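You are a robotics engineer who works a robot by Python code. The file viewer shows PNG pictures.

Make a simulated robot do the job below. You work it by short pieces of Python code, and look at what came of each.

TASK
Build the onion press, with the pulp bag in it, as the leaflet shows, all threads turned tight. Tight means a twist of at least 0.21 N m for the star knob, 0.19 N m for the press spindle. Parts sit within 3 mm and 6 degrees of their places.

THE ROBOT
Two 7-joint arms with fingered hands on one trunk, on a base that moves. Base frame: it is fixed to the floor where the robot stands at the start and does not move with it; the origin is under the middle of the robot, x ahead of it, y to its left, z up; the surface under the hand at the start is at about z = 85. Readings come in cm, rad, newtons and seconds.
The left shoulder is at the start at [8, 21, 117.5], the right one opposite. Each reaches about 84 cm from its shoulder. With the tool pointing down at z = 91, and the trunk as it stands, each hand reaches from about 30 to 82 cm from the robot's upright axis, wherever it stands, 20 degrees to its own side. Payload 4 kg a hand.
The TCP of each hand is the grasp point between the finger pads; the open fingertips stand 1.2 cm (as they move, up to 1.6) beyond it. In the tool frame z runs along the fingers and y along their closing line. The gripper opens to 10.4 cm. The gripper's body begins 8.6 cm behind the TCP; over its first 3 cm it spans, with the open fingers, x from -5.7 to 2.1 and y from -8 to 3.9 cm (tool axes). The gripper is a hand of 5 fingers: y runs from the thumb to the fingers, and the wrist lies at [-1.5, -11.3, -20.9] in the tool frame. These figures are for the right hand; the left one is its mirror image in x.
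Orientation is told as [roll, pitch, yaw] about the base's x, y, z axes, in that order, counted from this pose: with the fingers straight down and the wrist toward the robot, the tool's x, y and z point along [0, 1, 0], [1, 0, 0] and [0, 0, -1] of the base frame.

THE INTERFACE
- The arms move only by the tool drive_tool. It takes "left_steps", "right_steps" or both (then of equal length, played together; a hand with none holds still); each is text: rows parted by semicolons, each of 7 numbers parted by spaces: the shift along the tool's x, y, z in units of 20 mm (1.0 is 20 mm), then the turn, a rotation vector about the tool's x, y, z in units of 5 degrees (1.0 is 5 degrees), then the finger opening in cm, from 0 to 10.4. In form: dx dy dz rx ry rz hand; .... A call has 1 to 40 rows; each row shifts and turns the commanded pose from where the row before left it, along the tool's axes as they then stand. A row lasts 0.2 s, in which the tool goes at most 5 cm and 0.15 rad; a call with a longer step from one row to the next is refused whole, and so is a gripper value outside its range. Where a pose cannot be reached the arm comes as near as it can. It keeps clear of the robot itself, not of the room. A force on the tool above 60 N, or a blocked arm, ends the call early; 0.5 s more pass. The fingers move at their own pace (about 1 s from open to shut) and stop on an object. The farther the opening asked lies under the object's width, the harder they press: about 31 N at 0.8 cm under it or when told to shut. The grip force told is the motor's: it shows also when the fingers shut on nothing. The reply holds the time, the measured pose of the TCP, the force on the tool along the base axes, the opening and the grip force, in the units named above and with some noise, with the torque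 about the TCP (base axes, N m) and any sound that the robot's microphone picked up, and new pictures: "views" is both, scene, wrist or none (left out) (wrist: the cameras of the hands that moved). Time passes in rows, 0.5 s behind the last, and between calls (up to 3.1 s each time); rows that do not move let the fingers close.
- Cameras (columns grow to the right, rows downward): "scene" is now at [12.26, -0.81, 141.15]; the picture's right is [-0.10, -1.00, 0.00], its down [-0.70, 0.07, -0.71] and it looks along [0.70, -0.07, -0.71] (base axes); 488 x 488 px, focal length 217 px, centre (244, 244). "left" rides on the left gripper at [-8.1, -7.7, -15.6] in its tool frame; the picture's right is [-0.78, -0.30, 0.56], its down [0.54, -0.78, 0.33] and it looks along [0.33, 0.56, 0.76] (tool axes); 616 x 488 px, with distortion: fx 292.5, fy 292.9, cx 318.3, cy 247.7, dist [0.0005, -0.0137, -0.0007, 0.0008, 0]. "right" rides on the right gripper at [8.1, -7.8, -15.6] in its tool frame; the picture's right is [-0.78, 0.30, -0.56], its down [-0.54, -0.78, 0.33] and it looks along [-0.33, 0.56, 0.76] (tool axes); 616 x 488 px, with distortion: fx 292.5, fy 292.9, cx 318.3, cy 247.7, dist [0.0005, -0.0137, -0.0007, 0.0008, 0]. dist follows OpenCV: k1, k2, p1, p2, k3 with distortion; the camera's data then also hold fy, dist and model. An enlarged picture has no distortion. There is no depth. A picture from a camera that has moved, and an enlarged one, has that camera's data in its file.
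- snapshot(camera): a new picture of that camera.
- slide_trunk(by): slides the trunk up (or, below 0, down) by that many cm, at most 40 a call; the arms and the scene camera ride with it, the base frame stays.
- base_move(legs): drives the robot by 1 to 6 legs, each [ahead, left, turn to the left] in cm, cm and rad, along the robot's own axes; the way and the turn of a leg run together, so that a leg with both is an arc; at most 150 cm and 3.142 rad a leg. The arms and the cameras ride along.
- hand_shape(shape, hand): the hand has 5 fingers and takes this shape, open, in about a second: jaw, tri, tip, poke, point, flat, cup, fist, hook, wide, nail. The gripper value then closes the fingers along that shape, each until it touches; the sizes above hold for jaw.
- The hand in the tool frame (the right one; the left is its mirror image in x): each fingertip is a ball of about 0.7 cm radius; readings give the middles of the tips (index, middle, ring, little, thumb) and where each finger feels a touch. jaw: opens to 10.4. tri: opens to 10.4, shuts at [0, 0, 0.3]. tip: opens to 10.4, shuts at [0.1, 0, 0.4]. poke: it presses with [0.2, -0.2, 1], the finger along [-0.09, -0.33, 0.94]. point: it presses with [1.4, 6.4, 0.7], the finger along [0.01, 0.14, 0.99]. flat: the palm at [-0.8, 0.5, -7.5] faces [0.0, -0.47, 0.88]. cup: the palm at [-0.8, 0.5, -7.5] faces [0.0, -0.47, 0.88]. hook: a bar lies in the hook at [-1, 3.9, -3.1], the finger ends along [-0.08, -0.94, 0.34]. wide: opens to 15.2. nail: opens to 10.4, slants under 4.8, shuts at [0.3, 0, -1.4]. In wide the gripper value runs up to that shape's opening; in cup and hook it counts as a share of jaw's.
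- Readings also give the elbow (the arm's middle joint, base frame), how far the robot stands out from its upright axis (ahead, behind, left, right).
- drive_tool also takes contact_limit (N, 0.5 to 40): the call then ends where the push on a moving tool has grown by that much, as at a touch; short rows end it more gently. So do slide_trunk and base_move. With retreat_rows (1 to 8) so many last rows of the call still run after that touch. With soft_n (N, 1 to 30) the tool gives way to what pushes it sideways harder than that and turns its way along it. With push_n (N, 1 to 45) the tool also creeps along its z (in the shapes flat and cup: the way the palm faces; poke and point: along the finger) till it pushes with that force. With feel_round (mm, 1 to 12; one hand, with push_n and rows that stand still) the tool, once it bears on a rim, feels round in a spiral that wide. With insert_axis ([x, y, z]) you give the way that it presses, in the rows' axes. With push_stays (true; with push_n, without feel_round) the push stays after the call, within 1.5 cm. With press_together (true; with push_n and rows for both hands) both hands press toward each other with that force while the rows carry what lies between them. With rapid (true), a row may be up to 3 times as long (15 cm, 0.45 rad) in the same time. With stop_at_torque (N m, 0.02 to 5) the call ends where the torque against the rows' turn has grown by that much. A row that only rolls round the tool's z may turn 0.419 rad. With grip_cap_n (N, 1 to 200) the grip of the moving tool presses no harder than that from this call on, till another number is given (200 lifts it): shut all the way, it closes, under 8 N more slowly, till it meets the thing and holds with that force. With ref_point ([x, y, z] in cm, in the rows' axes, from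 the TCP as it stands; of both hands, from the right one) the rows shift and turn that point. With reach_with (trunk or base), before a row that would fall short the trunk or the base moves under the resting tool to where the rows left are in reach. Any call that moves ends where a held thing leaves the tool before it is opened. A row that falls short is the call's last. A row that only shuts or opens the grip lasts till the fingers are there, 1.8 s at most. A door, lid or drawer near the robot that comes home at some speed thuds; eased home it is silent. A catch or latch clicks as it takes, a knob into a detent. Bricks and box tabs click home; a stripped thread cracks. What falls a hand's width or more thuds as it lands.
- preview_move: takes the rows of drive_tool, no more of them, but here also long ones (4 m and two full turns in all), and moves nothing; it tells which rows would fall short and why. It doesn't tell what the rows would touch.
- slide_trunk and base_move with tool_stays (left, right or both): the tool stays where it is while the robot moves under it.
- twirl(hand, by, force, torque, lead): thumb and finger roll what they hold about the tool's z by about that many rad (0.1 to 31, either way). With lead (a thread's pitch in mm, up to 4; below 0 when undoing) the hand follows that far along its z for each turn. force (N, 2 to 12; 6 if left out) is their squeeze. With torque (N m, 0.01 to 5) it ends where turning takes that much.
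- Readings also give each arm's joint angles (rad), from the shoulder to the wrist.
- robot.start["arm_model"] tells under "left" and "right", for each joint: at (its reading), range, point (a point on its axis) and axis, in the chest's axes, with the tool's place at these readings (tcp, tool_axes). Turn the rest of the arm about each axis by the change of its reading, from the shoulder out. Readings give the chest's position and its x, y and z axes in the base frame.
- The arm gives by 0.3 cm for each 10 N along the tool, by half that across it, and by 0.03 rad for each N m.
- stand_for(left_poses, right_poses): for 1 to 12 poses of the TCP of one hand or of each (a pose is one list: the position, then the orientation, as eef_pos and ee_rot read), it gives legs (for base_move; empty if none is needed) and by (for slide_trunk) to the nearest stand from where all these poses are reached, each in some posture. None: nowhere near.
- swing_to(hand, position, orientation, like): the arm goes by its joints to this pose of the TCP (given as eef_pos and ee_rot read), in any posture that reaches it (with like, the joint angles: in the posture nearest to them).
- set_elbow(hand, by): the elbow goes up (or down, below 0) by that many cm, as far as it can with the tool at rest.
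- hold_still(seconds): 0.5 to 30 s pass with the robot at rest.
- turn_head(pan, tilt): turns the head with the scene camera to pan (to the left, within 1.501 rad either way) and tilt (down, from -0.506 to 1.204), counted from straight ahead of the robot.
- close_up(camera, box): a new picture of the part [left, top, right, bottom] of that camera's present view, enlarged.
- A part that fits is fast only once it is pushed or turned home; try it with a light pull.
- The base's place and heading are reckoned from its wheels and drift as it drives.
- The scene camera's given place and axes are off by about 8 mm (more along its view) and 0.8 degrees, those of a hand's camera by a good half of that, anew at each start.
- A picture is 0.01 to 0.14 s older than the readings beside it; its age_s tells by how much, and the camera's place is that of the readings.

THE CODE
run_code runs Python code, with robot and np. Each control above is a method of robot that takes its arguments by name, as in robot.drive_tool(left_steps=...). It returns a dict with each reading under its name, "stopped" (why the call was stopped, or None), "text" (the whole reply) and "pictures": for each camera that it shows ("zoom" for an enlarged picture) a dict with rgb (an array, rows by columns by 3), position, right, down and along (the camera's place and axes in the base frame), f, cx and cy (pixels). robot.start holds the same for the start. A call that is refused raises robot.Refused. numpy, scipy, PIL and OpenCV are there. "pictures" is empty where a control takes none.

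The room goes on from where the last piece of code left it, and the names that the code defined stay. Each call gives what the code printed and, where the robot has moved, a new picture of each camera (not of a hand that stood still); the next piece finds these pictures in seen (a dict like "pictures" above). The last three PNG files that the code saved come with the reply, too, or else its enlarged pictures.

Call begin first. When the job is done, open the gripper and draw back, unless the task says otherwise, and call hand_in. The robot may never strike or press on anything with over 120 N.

Request:
begin()

```text
The code runs in /workdir/runs/start0.
time_s: 0.0
left_eef_pos: [47.16, 25.66, 117.0]
left_ee_rot: [-0.001, 0.002, 0.001]
left_contact_force: [-0.5, -0.7, -0.2]
left_torque: [0.03, 0.0, 0.01]
left_width: 10.34
left_grip_force: 0.0
left_shape: jaw
left_fingertips: [[-0.58, 5.72, 0.24], [1.11, 5.93, 0.39], [2.79, 5.97, 0.01], [4.31, 5.78, -1.83], [0.0, -5.9, 0.24]]
left_joint angles: [0.836, 1.527, -0.651, 1.773, 1.161, -2.014, 0.616]
left_elbow: [27.17, 43.67, 114.55]
right_eef_pos: [57.13, -18.55, 114.21]
right_ee_rot: [0.0, 0.001, 0.001]
right_contact_force: [-0.2, -0.1, 1.0]
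right_torque: [-0.03, 0.02, -0.01]
right_width: 10.35
right_grip_force: 0.1
right_shape: jaw
right_fingertips: [[0.62, 5.71, 0.29], [-1.17, 5.9, 0.37], [-2.81, 5.92, 0.0], [-4.29, 5.74, -1.9], [0.0, -5.86, 0.2]]
right_joint angles: [0.333, 1.358, -0.482, 1.489, 0.562, -2.016, 0.398]
right_elbow: [35.04, -31.57, 109.14]
trunk travel left (down, up): [-55.0, 29.0]
robot x, y, heading: [-0.15, 0.17, 0.002]
stands out: [64.7, 27.0, 51.7, 38.2]
chest position: [0.36, 0.11, 117.57]
chest axes: [[1.0, 0.0, -0.003], [0.0, 1.0, -0.0004], [0.003, 0.0004, 1.0]]
head pan, tilt: [-0.098, 0.782]
at 0 s; pictures: scene, right, left
```

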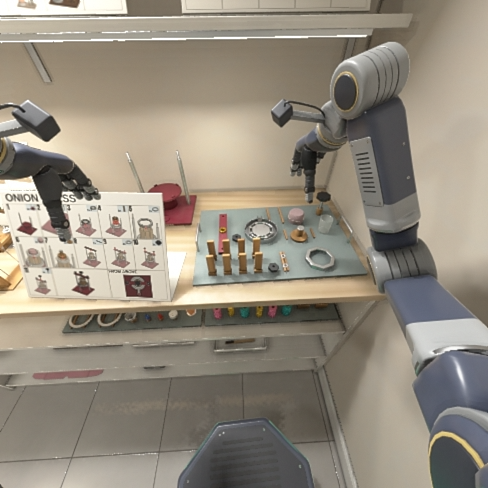

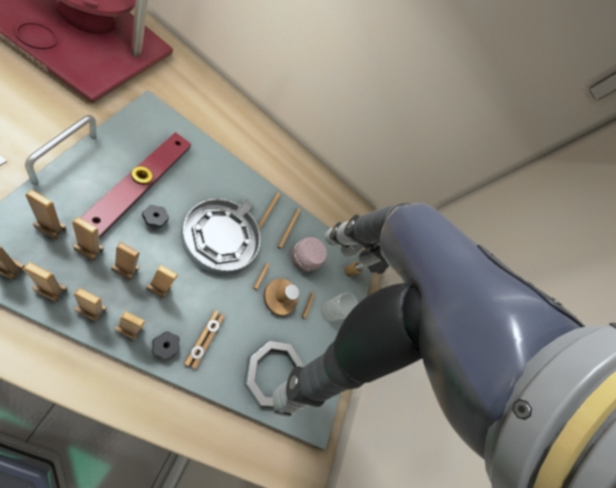

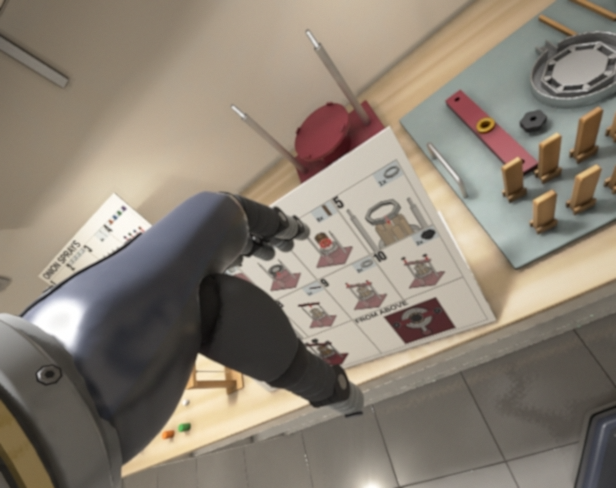

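```python
from PIL import Image
print(robot.start.keys())
print(robot.start['arm_model'])
for k,v in robot.start['pictures'].items():
    print(k,{a:b for a,b in v.items() if a!='rgb'})
r=robot.close_up(camera='scene',box=[0,180,180,310])
z=r['pictures']['zoom'];print({a:b for a,b in z.items() if a!='rgb'},z['rgb'].shape)
Image.fromarray(z['rgb']).save('a.png')
r=robot.close_up(camera='scene',box=[185,175,375,300])
Image.fromarray(r['pictures']['zoom']['rgb']).save('b.png')
```

```text
dict_keys(['stopped', 'text', 'time_s', 'left_eef_pos', 'left_ee_rot', 'left_contact_force', 'left_torque', 'left_width', 'left_grip_force', 'left_shape', 'left_fingertips', 'left_joint angles', 'left_elbow', 'right_eef_pos', 'right_ee_rot', 'right_contact_force', 'right_torque', 'right_width', 'right_grip_force', 'right_shape', 'right_fingertips', 'right_joint angles', 'right_elbow', 'trunk travel left (down, up)', 'robot x, y, heading', 'stands out', 'chest position', 'chest axes', 'head pan, tilt', 'pictures', 'arm_model'])
{'left': {'at': [0.83584, 1.52681, -0.65118, 1.77273, 1.16152, -2.01481, 0.61628], 'range': [[-1.8675, 1.8675], [-1.15192, 2.16421], [-2.56563, 2.56563], [0.03491, 2.56563], [-2.86234, 2.86234], [-2.00713, 2.00713], [-3.00197, 3.00197]], 'point': [[7.63, 20.95, 7.04], [7.65, 20.95, 0.04], [13.68, 27.62, -0.33], [26.81, 43.95, -2.8], [28.44, 37.64, 4.53], [35.11, 27.0, 20.6], [39.35, 27.0, 15.03]], 'axis': [[-0.003, -0.0004, 1.0], [0.7419, -0.6705, 0.0019], [-0.67, -0.7412, 0.0417], [0.574, -0.5528, -0.604], [-0.3268, 0.5217, -0.788], [-0.4603, -0.8161, -0.3494], [-0.605, 0.0004, 0.7962]], 'slides': [False, False, False, False, False, False, False], 'tcp': [46.54, 25.49, -0.27], 'tool_axes': [[0.0002, 1.0, -0.0003], [1.0, -0.0002, 0.004], [0.004, -0.0003, -1.0]]}, 'right':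 {'at': [0.33266, 1.35734, -0.48241, 1.48911, 0.56112, -2.01638, 0.39828], 'range': [[-1.8675, 1.8675], [-1.15192, 2.16421], [-2.56563, 2.56563], [0.03491, 2.56563], [-2.86234, 2.86234], [-2.00713, 2.00713], [-3.00197, 3.00197]], 'point': [[7.63, -21.05, 7.02], [7.65, -21.05, 0.02], [15.97, -23.92, -1.86], [34.73, -31.37, -7.99], [36.79, -27.32, 0.7], [44.96, -20.19, 17.98], [49.2, -20.18, 12.41]], 'axis': [[0.003, 0.0004, -1.0], [-0.3265, -0.9452, -0.0014], [0.9244, -0.319, -0.2092], [-0.1977, -0.8696, 0.4524], [0.4006, 0.3496, 0.8469], [0.3087, -0.9218, 0.2344], [0.6057, 0.0005, -0.7957]], 'slides': [False, False, False, False, False, False, False], 'tcp': [56.41, -18.67, -2.89], 'tool_axes': [[-0.0002, 1.0, 0.0005], [1.0, 0.0002, 0.0049], [0.0049, 0.0005, -1.0]]}}
scene {'position': array([ 12.26,  -0.81, 141.15]), 'right': array([-9.830e-02, -9.952e-01,  7.000e-04]), 'down': array([-0.7034,  0.069 , -0.7074]), 'along': array([ 0.704 , -0.07  , -0.7068]), 'f': 216.8, 'cx': 244.0, 'cy': 244.0, 'age_s': 0.04}
right {'position': array([ 49.51, -10.41, 129.74]), 'right': array([ 0.2969, -0.7752,  0.5576]), 'down': array([-0.7769, -0.5357, -0.3311]), 'along': array([ 0.5554, -0.3349, -0.7612]), 'f': 292.5, 'cx': 318.3, 'cy': 247.7, 'fy': 292.9, 'dist': array([ 0.0005, -0.0137, -0.0007,  0.0008,  0.    ]), 'model': 'radial', 'age_s': 0.021}
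left {'position': array([ 39.6 ,  17.46, 132.51]), 'right': array([-0.2979, -0.7759, -0.5562]), 'down': array([-0.7763,  0.5359, -0.3319]), 'along': array([ 0.5555,  0.3329, -0.762 ]), 'f': 292.5, 'cx': 318.3, 'cy': 247.7, 'fy': 292.9, 'dist': array([ 0.0005, -0.0137, -0.0007,  0.0008,  0.    ]), 'model': 'radial', 'age_s': 0.015}
{'position': array([ 12.26,  -0.81, 141.15]), 'right': array([-9.830e-02, -9.952e-01,  7.000e-04]), 'down': array([-0.7034,  0.069 , -0.7074]), 'along': array([ 0.704 , -0.07  , -0.7068]), 'f': 587.8, 'cx': 661.5, 'cy': 241.3, 'age_s': 0.04} (488, 488, 3)
at 0 s; pictures: a.png, b.png
```

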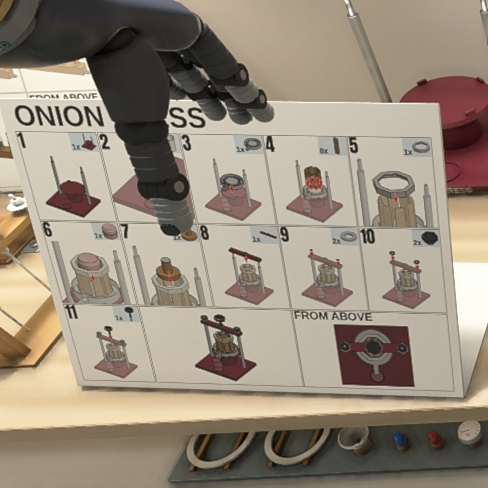

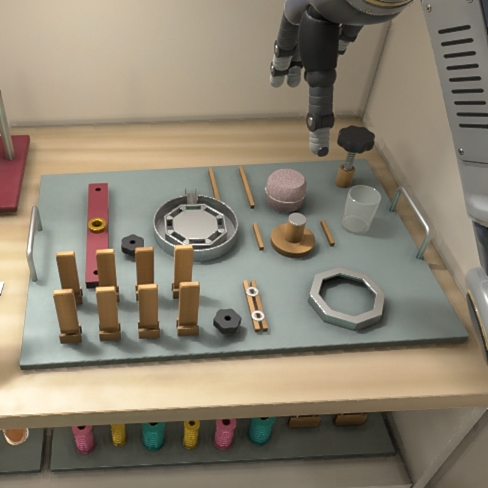

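```python
import cv2, math
from scipy.spatial.transform import Rotation as Rot
np.set_printoptions(precision=3,suppress=True,linewidth=160)
R0=np.array([[0,1,0],[1,0,0],[0,0,-1.]]).T
def Rof(rpy): return Rot.from_euler('xyz',rpy).as_matrix()@R0
def rpyof(R): return Rot.from_matrix(R@R0.T).as_euler('xyz')
ST=dict(robot.start)
def upd(r):
    for k,v in r.items():
        if k not in('pictures',): ST[k]=v
    return r
def pose(h): return np.array(ST[h+'_eef_pos'],float),Rof(ST[h+'_ee_rot'])
def brief(r,h):
    print(f"t={r.get('time_s')} {h} pos",r.get(h+'_eef_pos'),'rot',r.get(h+'_ee_rot'),'F',r.get(h+'_contact_force'),'T',r.get(h+'_torque'),'w',r.get(h+'_width'),'g',r.get(h+'_grip_force'),'stop:',r.get('stopped'))
GR={'left':10.4,'right':10.4}
def rows_to(p0,Ra,p1,Rb,g,step=3.0,astep=0.12,n=None):
    d=np.asarray(p1,float)-p0
    rv=Rot.from_matrix(Ra.T@Rb).as_rotvec()
    if n is None: n=max(1,int(math.ceil(np.linalg.norm(d)/step-1e-6)),int(math.ceil(np.linalg.norm(rv)/astep-1e-6)))
    rows=[];R=Ra.copy();dR=Rot.from_rotvec(rv/n).as_matrix()
    for i in range(n):
        s=R.T@(d/n)/2.0
        rows.append(list(s)+list(np.degrees(rv/n)/5)+[g])
        R=R@dR
    return rows
def fmt(rows): return '; '.join(' '.join(f'{x:.5f}' for x in r) for r in rows)
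def drive(h,rows,quiet=False,**kw):
    r=upd(robot.drive_tool(**{h+'_steps':fmt(rows)},**kw))
    GR[h]=rows[-1][6]
    if not quiet: brief(r,h)
    return r
def move(h,p=None,R=None,g=None,step=3.0,astep=0.12,quiet=False,d=None,**kw):
    p0,Ra=pose(h)
    if p is None: p=p0
    if d is not None: p=p0+np.array(d,float)
    if R is None: R=Ra
    elif np.shape(R)==(3,): R=Rof(R)
    if g is None: g=GR[h]
    rows=rows_to(p0,Ra,p,R,g,step,astep)
    while rows:
        r=drive(h,rows[:40],quiet,**kw); rows=rows[40:]
        if r['stopped']: break
    return r
def prev(h,p,R,g=None):
    p0,Ra=pose(h)
    if np.shape(R)==(3,): R=Rof(R)
    rows=rows_to(p0,Ra,p,R,GR[h] if g is None else g,5,0.15)
    if len(rows)>40: rows=rows_to(p0,Ra,p,R,GR[h],n=40)
    r=robot.preview_move(**{h+'_steps':fmt(rows)})
    print(r['text']); return r
def zoom(cam,box,name=None,scale=1):
    z=robot.close_up(camera=cam,box=[int(round(b)) for b in box])['pictures']['zoom']
    if name:
        im=Image.fromarray(z['rgb'])
        if scale!=1: im=im.resize((int(im.width*scale),int(im.height*scale)),Image.BICUBIC)
        im.save(name)
    return z
def snap(cam):
    return robot.snapshot(camera=cam)['pictures'][cam]
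r=move('left',[42,45,120])
print(r['text'])
ims=[]
for b in ([0,195,60,255],[50,195,110,255],[105,195,165,255],[10,230,70,290],[60,230,120,290],[112,238,172,298]):
    ims.append(zoom('scene',b)['rgb'])
Image.fromarray(np.vstack([np.hstack(ims[:3]),np.hstack(ims[3:])])).save('a.png')
```

```text
t=2.5 left pos [41.86, 44.91, 119.89] rot [-0.001, 0.004, 0.001] F [0.5, 0.5, 0.7] T [-0.03, -0.01, -0.04] w 10.34 g 0.0 stop: None
time_s: 2.5
left_eef_pos: [41.86, 44.91, 119.89]
left_ee_rot: [-0.001, 0.004, 0.001]
left_contact_force: [0.5, 0.5, 0.7]
left_torque: [-0.03, -0.01, -0.04]
left_width: 10.34
left_grip_force: 0.0
left_shape: jaw
left_fingertips: [[-0.58, 5.72, 0.24], [1.11, 5.93, 0.39], [2.79, 5.97, 0.01], [4.31, 5.78, -1.83], [0.0, -5.9, 0.24]]
left_joint angles: [1.436, 1.632, -0.726, 1.524, 1.529, -1.773, 0.091]
left_elbow: [10.63, 50.93, 118.42]
right_eef_pos: [57.12, -18.51, 114.2]
right_ee_rot: [-0.002, 0.001, 0.001]
right_contact_force: [0.0, -0.7, 0.6]
right_torque: [-0.03, -0.02, -0.03]
right_width: 10.35
right_grip_force: 0.0
right_shape: jaw
right_fingertips: [[0.62, 5.71, 0.29], [-1.17, 5.9, 0.37], [-2.81, 5.92, 0.0], [-4.29, 5.74, -1.9], [0.0, -5.86, 0.2]]
right_joint angles: [0.335, 1.335, -0.487, 1.501, 0.553, -2.007, 0.396]
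right_elbow: [34.83, -31.25, 109.47]
left joints allow a turn about the tool's z of: [1.047, -0.698]
trunk travel left (down, up): [-55.0, 29.0]
robot x, y, heading: [-0.15, 0.17, 0.002]
stands out: [64.7, 27.0, 56.2, 38.1]
chest position: [0.29, 0.12, 118.18]
chest axes: [[1.0, 0.0, -0.0025], [0.0, 1.0, -0.0009], [0.0025, 0.0009, 1.0]]
head pan, tilt: [-0.098, 0.782]
at 3 s; pictures: scene, left, a.png
```

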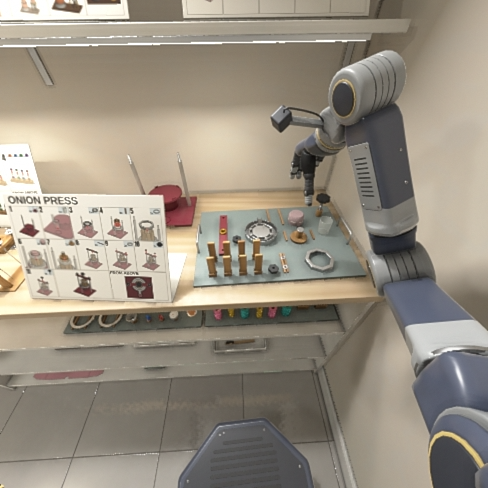

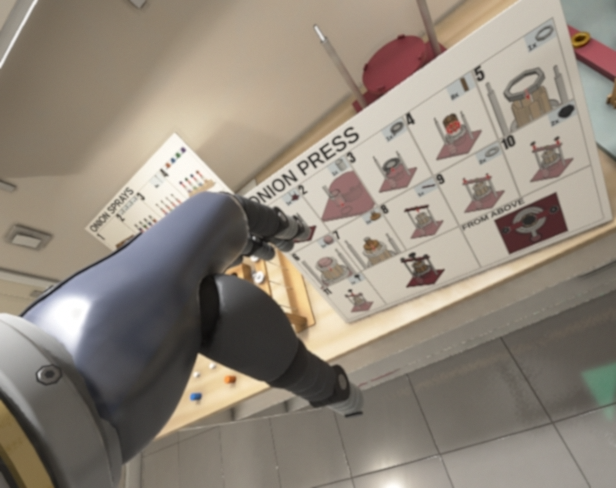

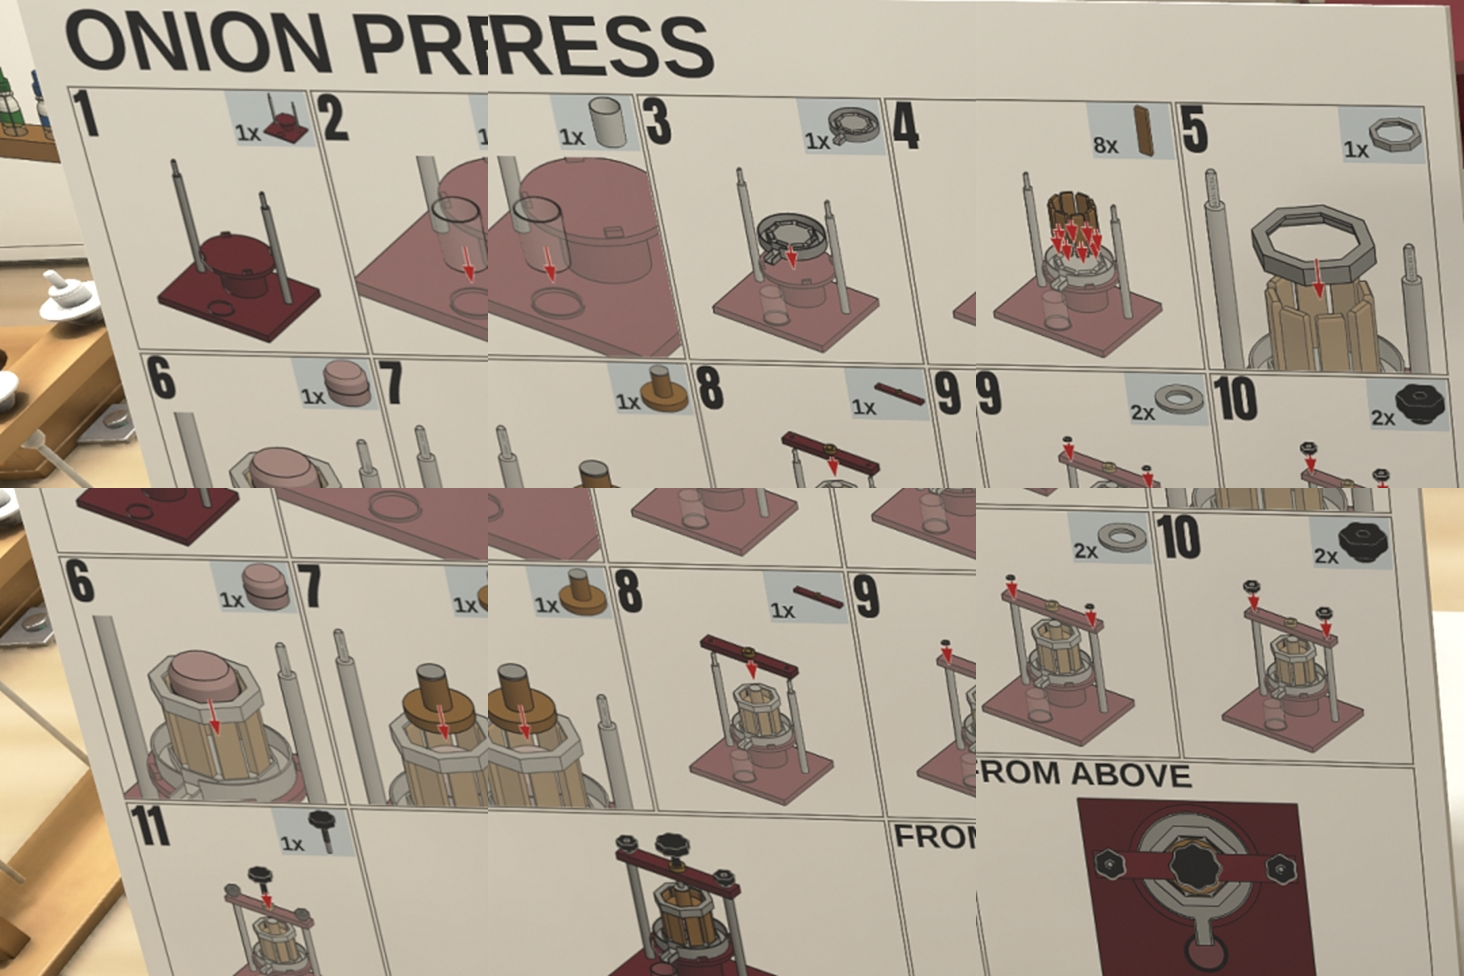

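```python
def mosaic(cam,box,name=None,tile=81,scale=1):
    # tiles at ~6x, returns a camera dict
    l,t,r_,b=box
    if cam=='scene': tw,th=tile,tile
    else: tw,th=tile*616/488,tile
    nx=int(math.ceil((r_-l)/tw));ny=int(math.ceil((b-t)/th))
    zs=[]
    for j in range(ny):
        for i in range(nx):
            zs.append(zoom(cam,[l+i*tw,t+j*th,l+(i+1)*tw,t+(j+1)*th]))
    z0=zs[0];f=z0['f'];H,W=z0['rgb'].shape[:2]
    out=np.zeros((H*ny,W*nx,3),np.uint8)
    for z in zs:
        s=f/z['f']
        M=np.array([[s,0,z0['cx']-s*z['cx']],[0,s,z0['cy']-s*z['cy']]])
        w=cv2.warpAffine(z['rgb'],M,(W*nx,H*ny),flags=cv2.INTER_LINEAR,borderMode=cv2.BORDER_REPLICATE)
        m=cv2.warpAffine(np.ones((H,W),np.uint8),M,(W*nx,H*ny),flags=cv2.INTER_NEAREST)>0
        out[m]=w[m]
    c=dict(z0);c['rgb']=out
    if name:
        im=Image.fromarray(out)
        if scale!=1: im=im.resize((int(im.width*scale),int(im.height*scale)),Image.BICUBIC)
        im.save(name)
    return c
m1=mosaic('scene',[20,262,170,302],'a.png',tile=50)
m2=mosaic('scene',[190,185,370,290],'b.png',tile=60)
m3=mosaic('scene',[115,140,215,230],'c.png',tile=50)
print({a:b for a,b in m2.items() if a!='rgb'})
```

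```text
{'position': array([ 12.2 ,  -0.73, 141.89]), 'right': array([-0.098, -0.995,  0.001]), 'down': array([-0.703,  0.069, -0.708]), 'along': array([ 0.704, -0.07 , -0.706]), 'f': 1763.3, 'cx': 439.2, 'cy': 479.9, 'age_s': 0.038}
at 3 s; pictures: a.png, b.png, c.png
```

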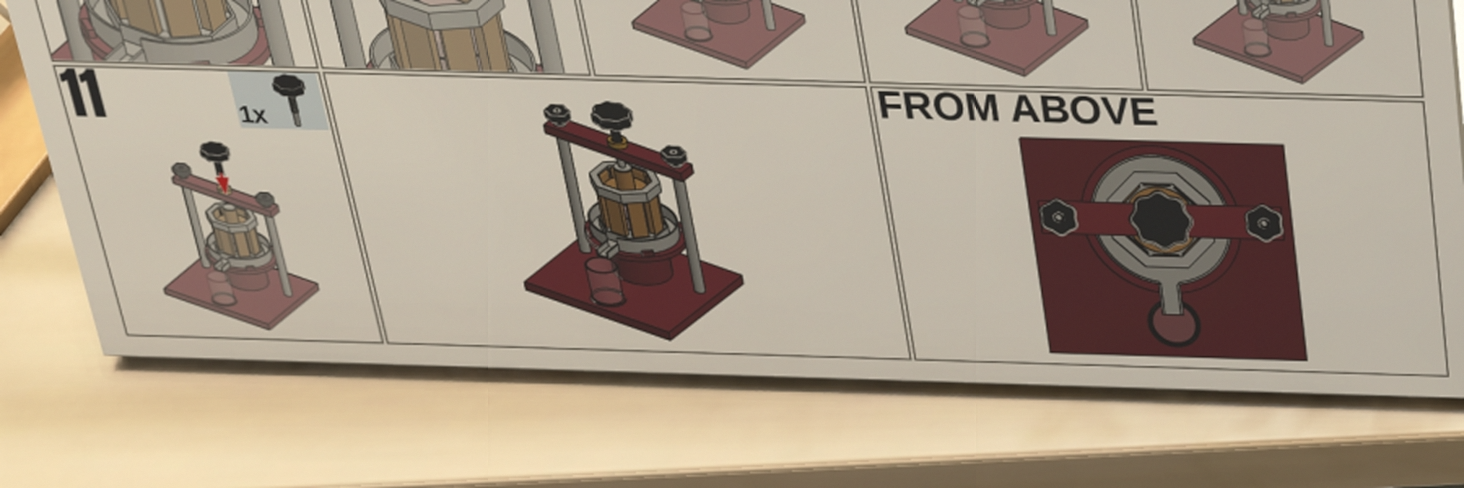

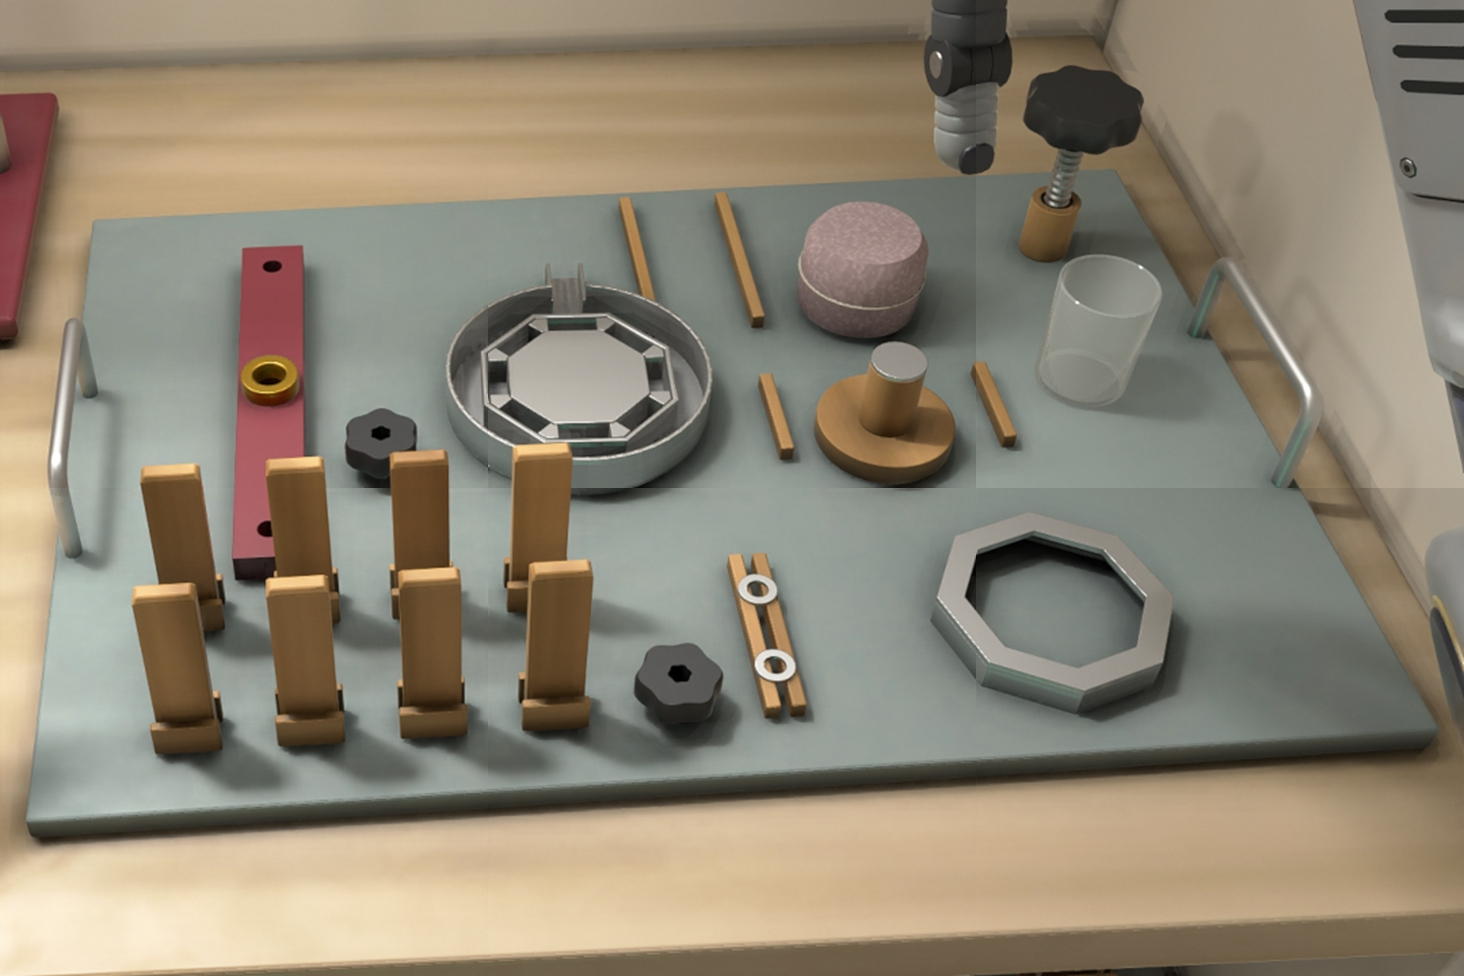

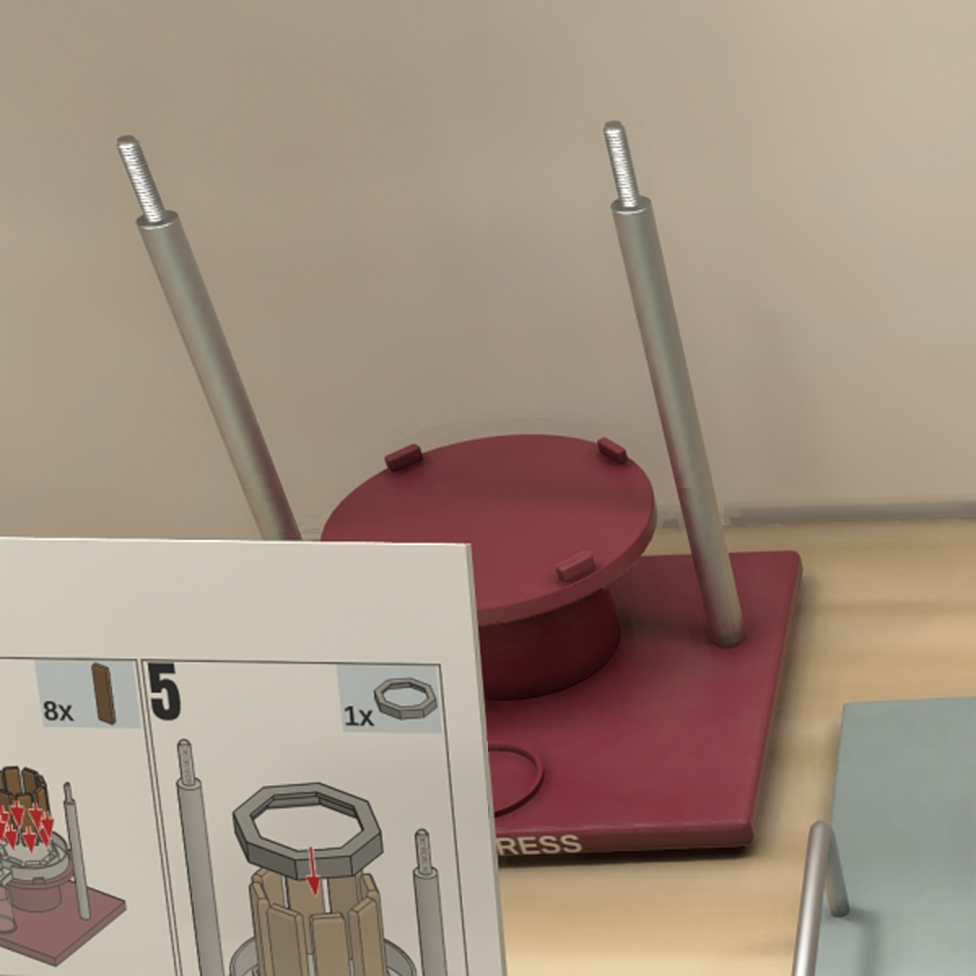

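```python
def ray(c,u,v):
    if 'dist' in c and c.get('dist') is not None and np.any(c['dist']):
        K=np.array([[c['f'],0,c['cx']],[0,c.get('fy',c['f']),c['cy']],[0,0,1]])
        x,y=cv2.undistortPoints(np.array([[[u,v]]],float),K,np.array(c['dist']))[0,0]
    else:
        x,y=(u-c['cx'])/c['f'],(v-c['cy'])/c.get('fy',c['f'])
    d=x*np.array(c['right'])+y*np.array(c['down'])+np.array(c['along'])
    return np.array(c['position'],float),d/np.linalg.norm(d)
def onz(c,u,v,z):
    o,d=ray(c,u,v);return o+d*(z-o[2])/d[2]
def tri(obs):
    A=np.zeros((3,3));b=np.zeros(3);L=[]
    for c,u,v in obs:
        o,d=ray(c,u,v);P=np.eye(3)-np.outer(d,d);A+=P;b+=P@o;L.append((o,P))
    p=np.linalg.solve(A,b)
    return p,[round(float(np.linalg.norm(P@(p-o))),3) for o,P in L]
def proj(c,P):
    P=np.atleast_2d(P)-np.array(c['position'])
    x=P@np.array(c['right']);y=P@np.array(c['down']);z=P@np.array(c['along'])
    x=x/z;y=y/z
    if c.get('dist') is not None:
        k1,k2,p1,p2,k3=c['dist'];r2=x*x+y*y;k=1+k1*r2+k2*r2*r2+k3*r2**3
        x,y=x*k+2*p1*x*y+p2*(r2+2*x*x),y*k+p1*(r2+2*y*y)+2*p2*x*y
    return np.stack([c['cx']+c['f']*x,c['cy']+c.get('fy',c['f'])*y],1)
S0=robot.start['pictures']
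for n,(u,v) in dict(matFL=(28,820),matFR=(1438,730),matBL=(94,221),matBR=(1115,169),hoop=(1052,625),pan=(580,410),glass=(1082,375),spindle=(1043,243),bag=(858,300),plate=(885,440),knob1=(380,460),knob2=(678,700),beam=(268,400),st1=(186,735),st4=(556,712),st8=(535,595)).items():
    print(n,onz(m2,u,v,86))
print('edge',onz(m2,200,968,85),onz(m2,1400,913,85),'back',onz(m2,100,70,85),onz(m2,1100,40,85))
print('base',onz(m3,800,552,86.5),onz(m3,752,825,86.5),onz(m3,728,635,86.5))
print('post R top',tri([(m3,613,125),(S0['left'],309,32)]))
print('post L top',tri([(m3,126,141),(S0['left'],234,106)]))
print('leaf TR',tri([(m3,468,545),(S0['left'],388,127)]))
print('leaf BR',tri([(S0['scene'],172,301),(S0['left'],494,321)]))
print('beam nut',tri([(m2,269,372),(S0['left'],486,124),(S0['right'],142,175)]))
print('knob1',tri([(m2,380,432),(S0['left'],534,119),(S0['right'],155,216)]))
print('stave top',tri([(m2,542,452),(S0['right'],166,272)]))
r=robot.turn_head(pan=0.1,tilt=0.3)
```

```text
matFL [51.412 10.862 86.   ]
matFR [ 50.26  -44.022  86.   ]
matBL [88.866  9.876 86.   ]
matBR [ 88.237 -45.344  86.   ]
hoop [ 56.98 -30.76  86.  ]
pan [ 71.888 -13.303  86.   ]
glass [ 72.003 -37.544  86.   ]
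spindle [ 82.201 -39.19   86.   ]
bag [ 78.565 -28.393  86.   ]
plate [ 68.519 -26.935  86.   ]
knob1 [69.457 -3.752 86.   ]
knob2 [ 54.631 -14.56   86.   ]
beam [73.994  1.186 86.   ]
st1 [54.805  4.964 86.   ]
st4 [54.511 -9.63  86.   ]
st8 [60.703 -9.642 86.   ]
edge [45.168  4.538 85.   ] [ 43.122 -39.268  85.   ] back [105.248  10.302  85.   ] [102.785 -50.212  85.   ]
base [100.481  12.369  86.5  ] [80.322 13.214 86.5  ] [93.93  15.233 86.5  ]
post R top (array([ 94.034,  15.61 , 109.019]), [0.349, 0.349])
post L top (array([ 93.735,  33.19 , 109.333]), [0.264, 0.264])
leaf TR (array([ 62.49 ,  15.368, 111.019]), [0.063, 0.063])
leaf BR (array([47.218, 17.217, 84.236]), [0.334, 0.334])
beam nut (array([73.583,  1.007, 87.585]), [0.386, 0.268, 0.492])
knob1 (array([69.171, -3.761, 87.554]), [0.336, 0.29, 0.448])
stave top (array([60.436, -9.565, 94.632]), [0.033, 0.033])
at 4 s; pictures: scene
```

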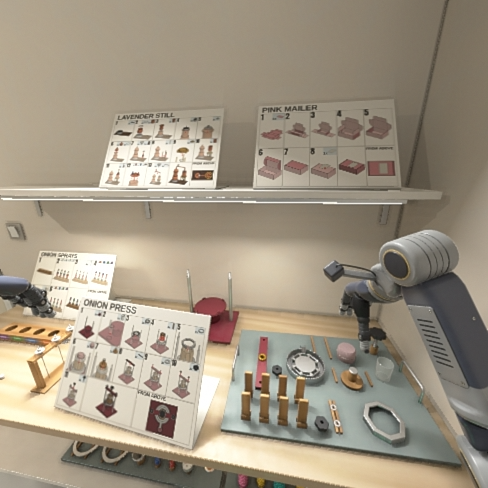

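```python
sA=seen['scene']
zA=mosaic('scene',[370,160,470,235],'a.png',tile=100)
r=upd(robot.slide_trunk(by=20));print(r['text'])
sB=snap('scene')
zB=mosaic('scene',[370,200,470,300],'b.png',tile=100)
print({a:b for a,b in sA.items() if a!='rgb'},{a:b for a,b in sB.items() if a!='rgb'})
```

```text
time_s: 6.9
left_eef_pos: [41.92, 44.95, 139.9]
left_ee_rot: [-0.001, 0.004, 0.001]
left_contact_force: [0.3, 0.7, -0.2]
left_torque: [0.0, 0.0, -0.02]
left_width: 10.34
left_grip_force: 0.0
left_shape: jaw
left_fingertips: [[-0.58, 5.72, 0.24], [1.11, 5.93, 0.39], [2.79, 5.97, 0.01], [4.31, 5.78, -1.83], [0.0, -5.9, 0.24]]
left_joint angles: [1.438, 1.635, -0.726, 1.522, 1.534, -1.775, 0.091]
left_elbow: [10.66, 50.87, 138.1]
right_eef_pos: [57.14, -18.49, 134.26]
right_ee_rot: [-0.002, 0.001, 0.001]
right_contact_force: [-0.1, -1.3, -0.9]
right_torque: [0.01, -0.02, -0.01]
right_width: 10.35
right_grip_force: 0.0
right_shape: jaw
right_fingertips: [[0.62, 5.71, 0.29], [-1.17, 5.9, 0.37], [-2.81, 5.92, 0.0], [-4.29, 5.74, -1.9], [0.0, -5.86, 0.2]]
right_joint angles: [0.337, 1.342, -0.489, 1.496, 0.559, -2.007, 0.4]
right_elbow: [35.11, -31.49, 129.66]
trunk travel left (down, up): [-75.7, 8.3]
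robot x, y, heading: [-0.15, 0.17, 0.002]
stands out: [64.8, 27.0, 56.3, 38.2]
chest position: [0.4, 0.24, 138.05]
chest axes: [[1.0, 0.0, -0.0026], [0.0, 1.0, -0.001], [0.0026, 0.001, 1.0]]
head pan, tilt: [0.101, 0.3]
{'position': array([ 13.65,   1.17, 146.61]), 'right': array([ 0.1  , -0.995,  0.001]), 'down': array([-0.296, -0.03 , -0.955]), 'along': array([ 0.95 ,  0.096, -0.298]), 'f': 216.8, 'cx': 244.0, 'cy': 244.0, 'age_s': 0.018} {'position': array([ 13.72,   1.21, 166.44]), 'right': array([ 0.1  , -0.995,  0.001]), 'down': array([-0.296, -0.031, -0.955]), 'along': array([ 0.95 ,  0.096, -0.298]), 'f': 216.8, 'cx': 244.0, 'cy': 244.0, 'age_s': 0.03}
at 7 s; pictures: scene, right, left, a.png, b.png
```

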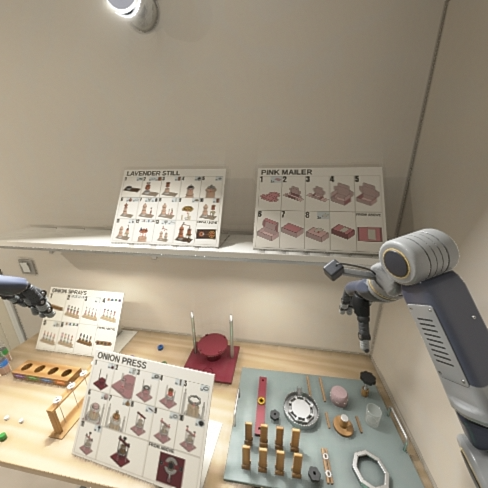

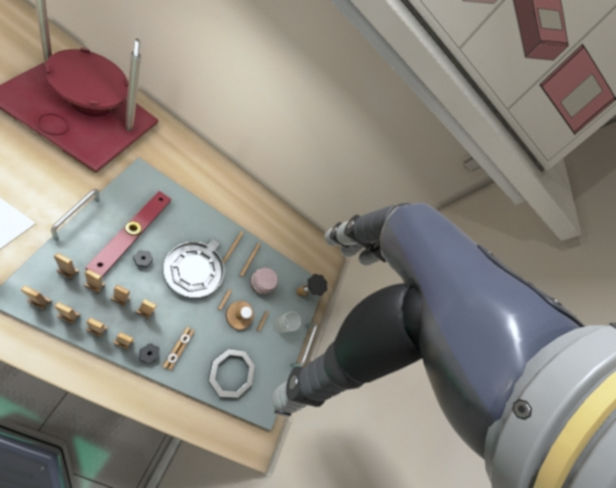

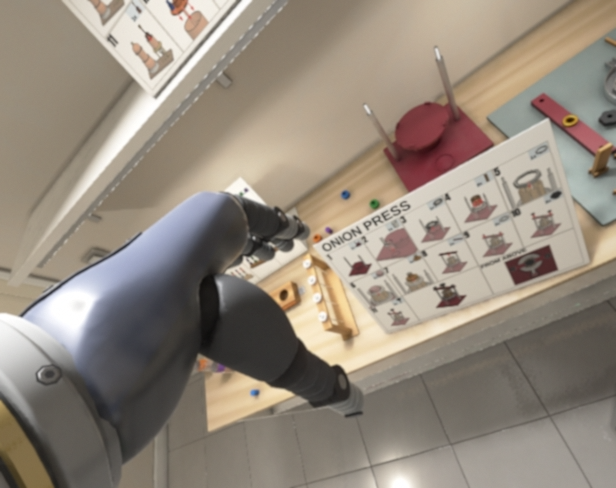

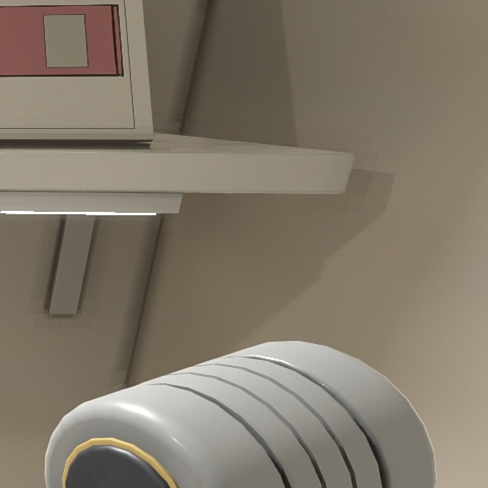

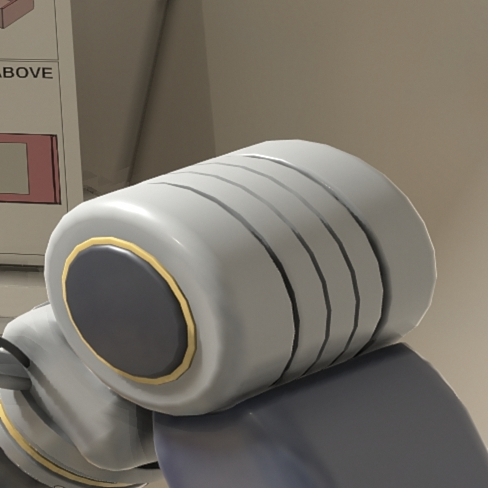

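```python
rB=seen['right'];lB=seen['left']
print('shelf corner top',tri([(zA,354,153),(rB,581,235),(S0['scene'],412,14)]))
print('shelf corner bot',tri([(zA,345,193),(rB,561,240),(S0['scene'],409,27)]))
print('leaflet pink BL',tri([(sA,253,187),(sB,252,249)]))
print('lamp end',tri([(zA,179,212),(rB,513,205)]))
print('table FR',onz(rB,267,473,85), 'table BR',onz(rB,346,258,85))
r=upd(robot.turn_head(pan=0.0,tilt=1.0))
zz=mosaic('scene',[0,100,488,488],'a.png',tile=244)
```

```text
shelf corner top (array([ 77.021, -43.952, 142.646]), [0.751, 1.074, 0.589])
shelf corner bot (array([ 77.613, -44.587, 140.564]), [0.633, 1.128, 0.688])
leaflet pink BL (array([ 81.535,   5.32 , 143.518]), [0.057, 0.057])
lamp end (array([ 77.821, -36.461, 139.01 ]), [0.825, 0.825])
table FR [ 43.575 -45.79   85.   ] table BR [ 99.292 -48.67   85.   ]
Traceback (most recent call last):
  File "code6", line 9, in <module>
    zz=mosaic('scene',[0,100,488,488],'a.png',tile=244)
  File "code3", line 11, in mosaic
    zs.append(zoom(cam,[l+i*tw,t+j*th,l+(i+1)*tw,t+(j+1)*th]))
              ~~~~^^^^^^^^^^^^^^^^^^^^^^^^^^^^^^^^^^^^^^^^^^^
  File "code2", line 53, in zoom
    z=robot.close_up(camera=cam,box=[int(round(b)) for b in box])['pictures']['zoom']
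      ~~~~~~~~~~~~~~^^^^^^^^^^^^^^^^^^^^^^^^^^^^^^^^^^^^^^^^^^^^^
Refused: 588 is not a number from 0 to 488
at 8 s; pictures: scene, 033_zoom.png, 034_zoom.png
```

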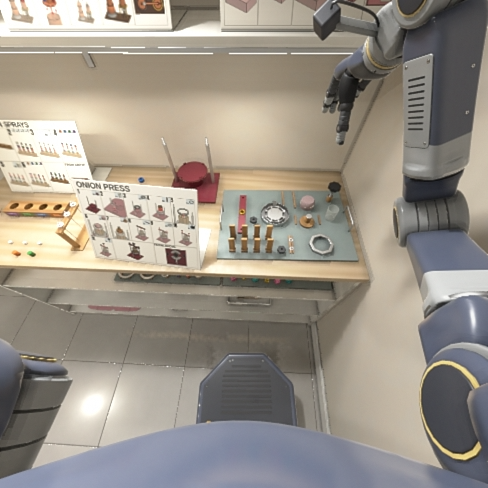

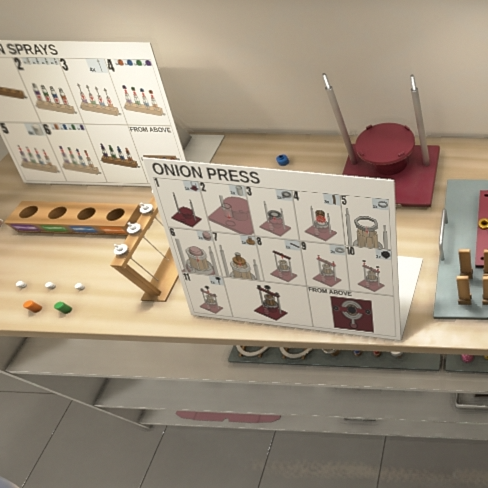

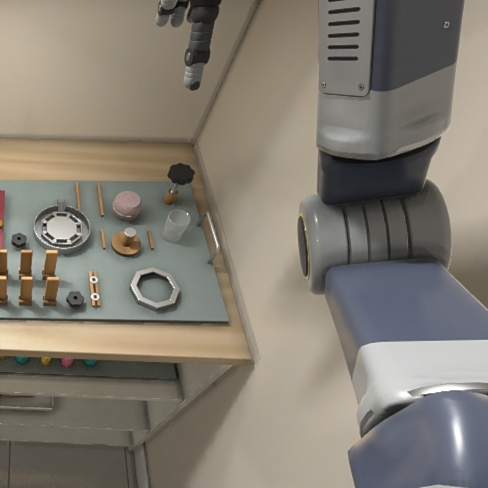

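```python
import time,datetime
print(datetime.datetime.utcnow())
AM=robot.start['arm_model']
def fk(h,q):
    m=AM[h];T=np.eye(4);pts=[];axs=[]
    for i in range(7):
        p=np.array(m['point'][i]);a=np.array(m['axis'][i]);a=a/np.linalg.norm(a)
        pts.append(T[:3,:3]@p+T[:3,3]);axs.append(T[:3,:3]@a)
        R=Rot.from_rotvec(a*(q[i]-m['at'][i])).as_matrix()
        M=np.eye(4);M[:3,:3]=R;M[:3,3]=p-R@p
        T=T@M
    return T[:3,:3]@np.array(m['tcp'])+T[:3,3],T[:3,:3]@np.array(m['tool_axes']).T,np.array(pts),np.array(axs)
def armpts(h,q=None):
    q=ST[h+'_joint angles'] if q is None else q
    p,R,pts,ax=fk(h,q);C=np.array(ST['chest axes']).T;c=np.array(ST['chest position'])
    return c+C@p,C@R,c+pts@C.T
print(armpts('right'),pose('right'))
for s in ['tip','nail','tri','wide','jaw']:
    r=upd(robot.hand_shape(shape=s,hand='right'));print(s,r['right_fingertips'],r['right_width'])
    if s in('tip','nail'):
        r=drive('right',[[0,0,0,0,0,0,1.0]]*3);print(r['right_fingertips'])
        Image.fromarray(snap('right')['rgb']).save(s+'.png')
        r=drive('right',[[0,0,0,0,0,0,3.0]]*3);print(r['right_fingertips'])
print(robot.stand_for(right_poses=[[94,24,103,0,0,0],[94,24,103,0,0,0.785],[94,24,103,0,0,-0.785],[55,5,93,0,0,0]])['text'])
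print(robot.stand_for(left_poses=[[94,24,103,0,0,0],[94,24,103,0,0,0.785],[94,24,103,0,0,-0.785],[55,5,93,0,0,0]])['text'])
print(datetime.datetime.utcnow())
```

```text
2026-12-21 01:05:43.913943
(array([ 56.824, -18.466, 134.453]), array([[ 0.001,  1.   ,  0.   ],
       [ 1.   , -0.001, -0.001],
       [-0.001,  0.   , -1.   ]]), array([[  8.038, -20.814, 145.08 ],
       [  8.04 , -20.82 , 138.08 ],
       [ 16.314, -23.718, 136.047],
       [ 34.932, -31.234, 129.574],
       [ 37.096, -27.153, 138.224],
       [ 45.472, -19.957, 155.378],
       [ 49.685, -19.956, 149.788]])) (array([ 57.09, -18.49, 134.29]), array([[-0.001,  1.   , -0.001],
       [ 1.   ,  0.001, -0.002],
       [-0.002, -0.001, -1.   ]]))
tip [[0.02, 5.84, 0.17], [-0.89, -0.38, -4.23], [-2.53, -0.65, -5.11], [-3.57, -0.96, -5.57], [0.0, -5.86, 0.2]] 9.76
t=12.5 right pos [56.94, -18.77, 134.3] rot [-0.002, 0.001, 0.001] F [0.8, -0.2, -1.0] T [-0.03, 0.02, 0.01] w 1.02 g 0.2 stop: None
[[0.19, 1.07, 0.41], [-0.86, -0.45, -4.77], [-2.46, -0.62, -5.6], [-3.65, -0.77, -6.18], [-0.1, -1.27, 0.26]]
t=13.7 right pos [56.94, -18.75, 134.3] rot [-0.002, 0.001, 0.001] F [-0.6, 0.0, -1.3] T [0.01, 0.02, -0.01] w 3.08 g 0.0 stop: None
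[[0.02, 2.14, 0.29], [-0.86, -0.45, -4.77], [-2.46, -0.62, -5.6], [-3.65, -0.77, -6.18], [0.03, -2.32, 0.28]]
nail [[0.01, 5.41, 0.34], [-0.86, -0.45, -4.77], [-2.46, -0.62, -5.6], [-3.65, -0.77, -6.18], [0.12, -5.92, 0.29]] 9.3
t=17.2 right pos [56.94, -18.75, 134.3] rot [-0.002, 0.001, 0.001] F [-0.3, 0.1, 0.7] T [0.01, 0.02, -0.04] w 0.89 g 0.0 stop: None
[[0.34, 1.2, -1.31], [-0.86, -0.45, -4.77], [-2.54, -0.63, -5.54], [-3.65, -0.77, -6.18], [0.28, -1.29, -1.49]]
t=18.4 right pos [56.94, -18.75, 134.3] rot [-0.002, 0.001, 0.001] F [0.5, 0.4, 0.2] T [0.0, -0.02, -0.01] w 2.85 g 0.0 stop: None
[[0.19, 2.22, -1.32], [-0.86, -0.45, -4.77], [-2.54, -0.63, -5.54], [-3.7, -0.84, -6.25], [0.21, -2.28, -1.37]]
tri [[0.66, 5.82, 0.25], [-0.9, 5.17, 0.43], [-2.54, -0.63, -5.54], [-3.7, -0.84, -6.25], [0.05, -5.91, 0.16]] 9.89
wide [[0.59, 8.31, -1.38], [-1.07, 8.11, -1.13], [-2.78, 7.72, -1.27], [-4.5, 6.98, -2.87], [-0.26, -8.27, -1.38]] 15.11
jaw [[0.55, 5.9, 0.18], [-1.13, 6.09, 0.33], [-2.72, 6.5, -0.27], [-4.35, 6.17, -2.32], [0.11, -6.05, 0.16]] 9.75
legs: [[15.0, 22.5, 0.0], [0.0, 0.0, 1.047]]
by: -10.0
legs: [[15.0, 15.0, 0.0], [0.0, 0.0, -1.047]]
by: -10.0
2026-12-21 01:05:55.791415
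at 21 s; pictures: scene, right, tip.png, nail.png
```

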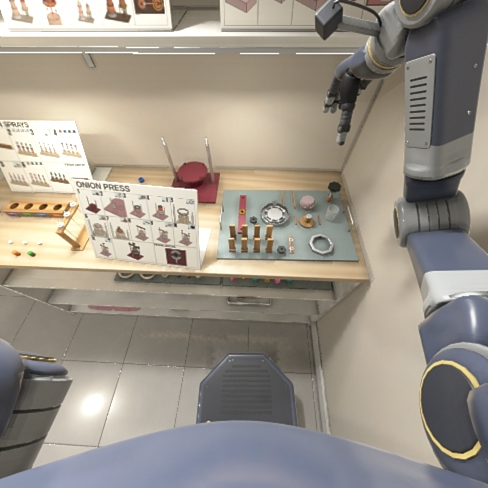

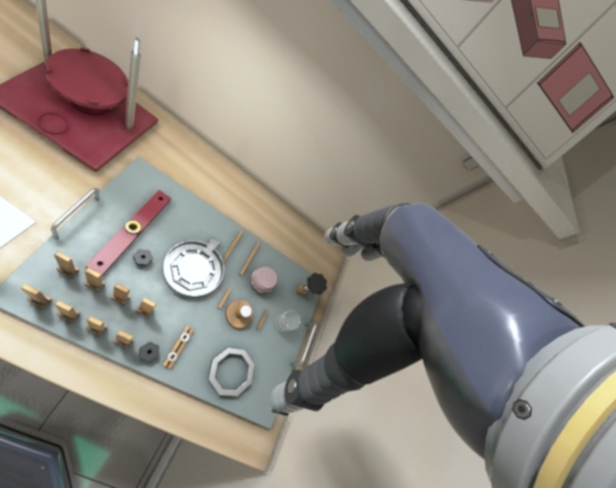

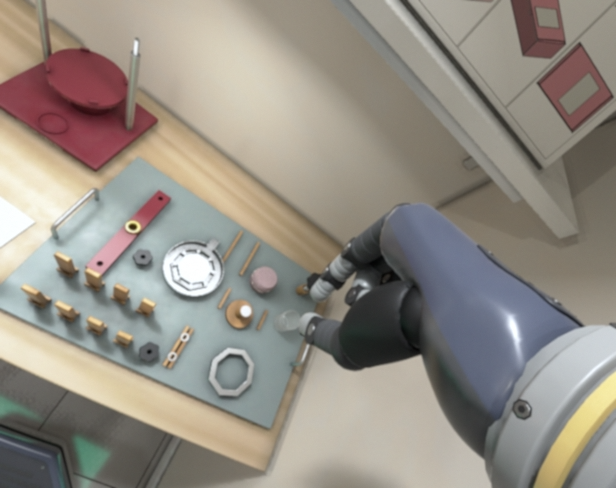

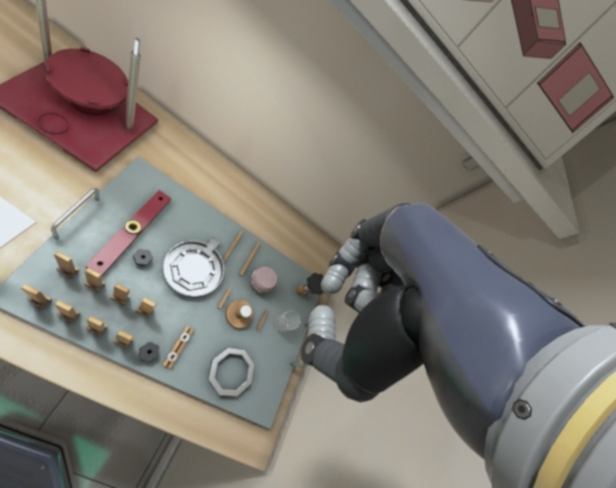

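```python
def Rz(a): return Rot.from_rotvec([0,0,a]).as_matrix()
_m=AM['right']
_,_,P0,A0=fk('right',_m['at'])
WT=np.array(_m['tool_axes'])@(P0[5]-np.array(_m['tcp']));HT=np.array(_m['tool_axes'])@A0[6]
print('wrist in tool',WT,'hand axis',HT,'L',np.linalg.norm(P0[3]-P0[1]),np.linalg.norm(P0[5]-P0[3]))
def ik(h,p,R,q0,c,C,iters=60):
    # chest c,C ; damped LS with limits
    q=np.array(q0,float);rg=np.array(AM[h]['range']);pt=C.T@(np.array(p)-c);Rt=C.T@R
    for i in range(iters):
        pp,RR,pts,ax=fk(h,q)
        e=np.r_[pt-pp,20*Rot.from_matrix(Rt@RR.T).as_rotvec()]
        if np.linalg.norm(e)<0.02: break
        J=np.vstack([np.cross(ax,pp-pts).T,20*ax.T])
        act=np.ones(7)
        for _ in range(3):
            Ja=J*act;dq=Ja.T@np.linalg.solve(Ja@Ja.T+1.0*np.eye(6),e)
            bad=((q>=rg[:,1])&(dq>0))|((q<=rg[:,0])&(dq<0))
            if not bad.any():break
            act[bad]=0
        dq*=min(1,0.4/np.abs(dq).max());q=np.clip(q+dq,rg[:,0],rg[:,1])
    return q,np.linalg.norm(e)
def simple(p,yaw,b,zs):
    R=Rof([0,0,yaw]);W=np.array(p)+R@WT;S=np.array([b[0],b[1],zs])+Rz(b[2])@np.array([7.9,-21,0])
    d=np.linalg.norm(W-S);return d,W,S
tests={'st1':([55,5,93],[0,.785,1.57,-.785]),'st8':([60.5,-9.6,93],[0,.785,1.57,-.785]),'press':([94,24.4,102],[-.785,0,.785,1.57]),'knobL':([94,33,109],[0,.4,.785]),'glass':([72,-37.5,90],[-.785,0]),'spin':([82,-39,94],[-.785,0]),'pan':([72,-13,87],[-1.57,-.785,0]),'ring':([85,24,90],[0,.785,1.57])}
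for b in [(15,22,1.047),(15,15,1.047),(15,10,1.047),(15,15,.785)]:
    print(b,simple([0,0,0],0,b,128)[2])
    print({k:[round(simple(p,y,b,128)[0]) for y in ys] for k,(p,ys) in tests.items()})
```

```text
wrist in tool [ -1.507 -11.348 -20.927] hand axis [-0.     0.602  0.799] L 30.066408165924972 30.068026207252114
(15, 22, 1.047) [ 37.136  18.337 128.   ]
{'st1': [21, 29, 34, 18], 'st8': [35, 43, 49, 29], 'press': [50, 46, 50, 59], 'knobL': [47, 48, 50], 'glass': [58, 64], 'spin': [63, 69], 'pan': [44, 41, 45], 'ring': [41, 44, 53]}
(15, 15, 1.047) [ 37.136  11.337 128.   ]
{'st1': [17, 24, 30, 17], 'st8': [29, 37, 43, 24], 'press': [52, 47, 50, 59], 'knobL': [50, 50, 51], 'glass': [52, 58], 'spin': [58, 63], 'pan': [41, 37, 40], 'ring': [42, 44, 52]}
(15, 10, 1.047) [ 37.136   6.337 128.   ]
{'st1': [16, 21, 27, 18], 'st8': [25, 33, 40, 22], 'press': [54, 49, 51, 59], 'knobL': [52, 51, 53], 'glass': [48, 54], 'spin': [54, 59], 'pan': [40, 35, 37], 'ring': [43, 45, 53]}
(15, 15, 0.785) [ 35.432   5.729 128.   ]
{'st1': [16, 21, 28, 19], 'st8': [26, 33, 40, 23], 'press': [56, 50, 53, 61], 'knobL': [54, 53, 55], 'glass': [49, 54], 'spin': [55, 60], 'pan': [41, 36, 38], 'ring': [45, 47, 54]}
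at 21 s; pictures: none, as the robot has not moved
```

```python
r=upd(robot.turn_head(pan=1.5,tilt=0.6))
Image.fromarray(r['pictures']['scene']['rgb']).save('a.png')
r=upd(robot.turn_head(pan=0.8,tilt=0.8))
```

```text
at 25 s; pictures: scene, a.png
```

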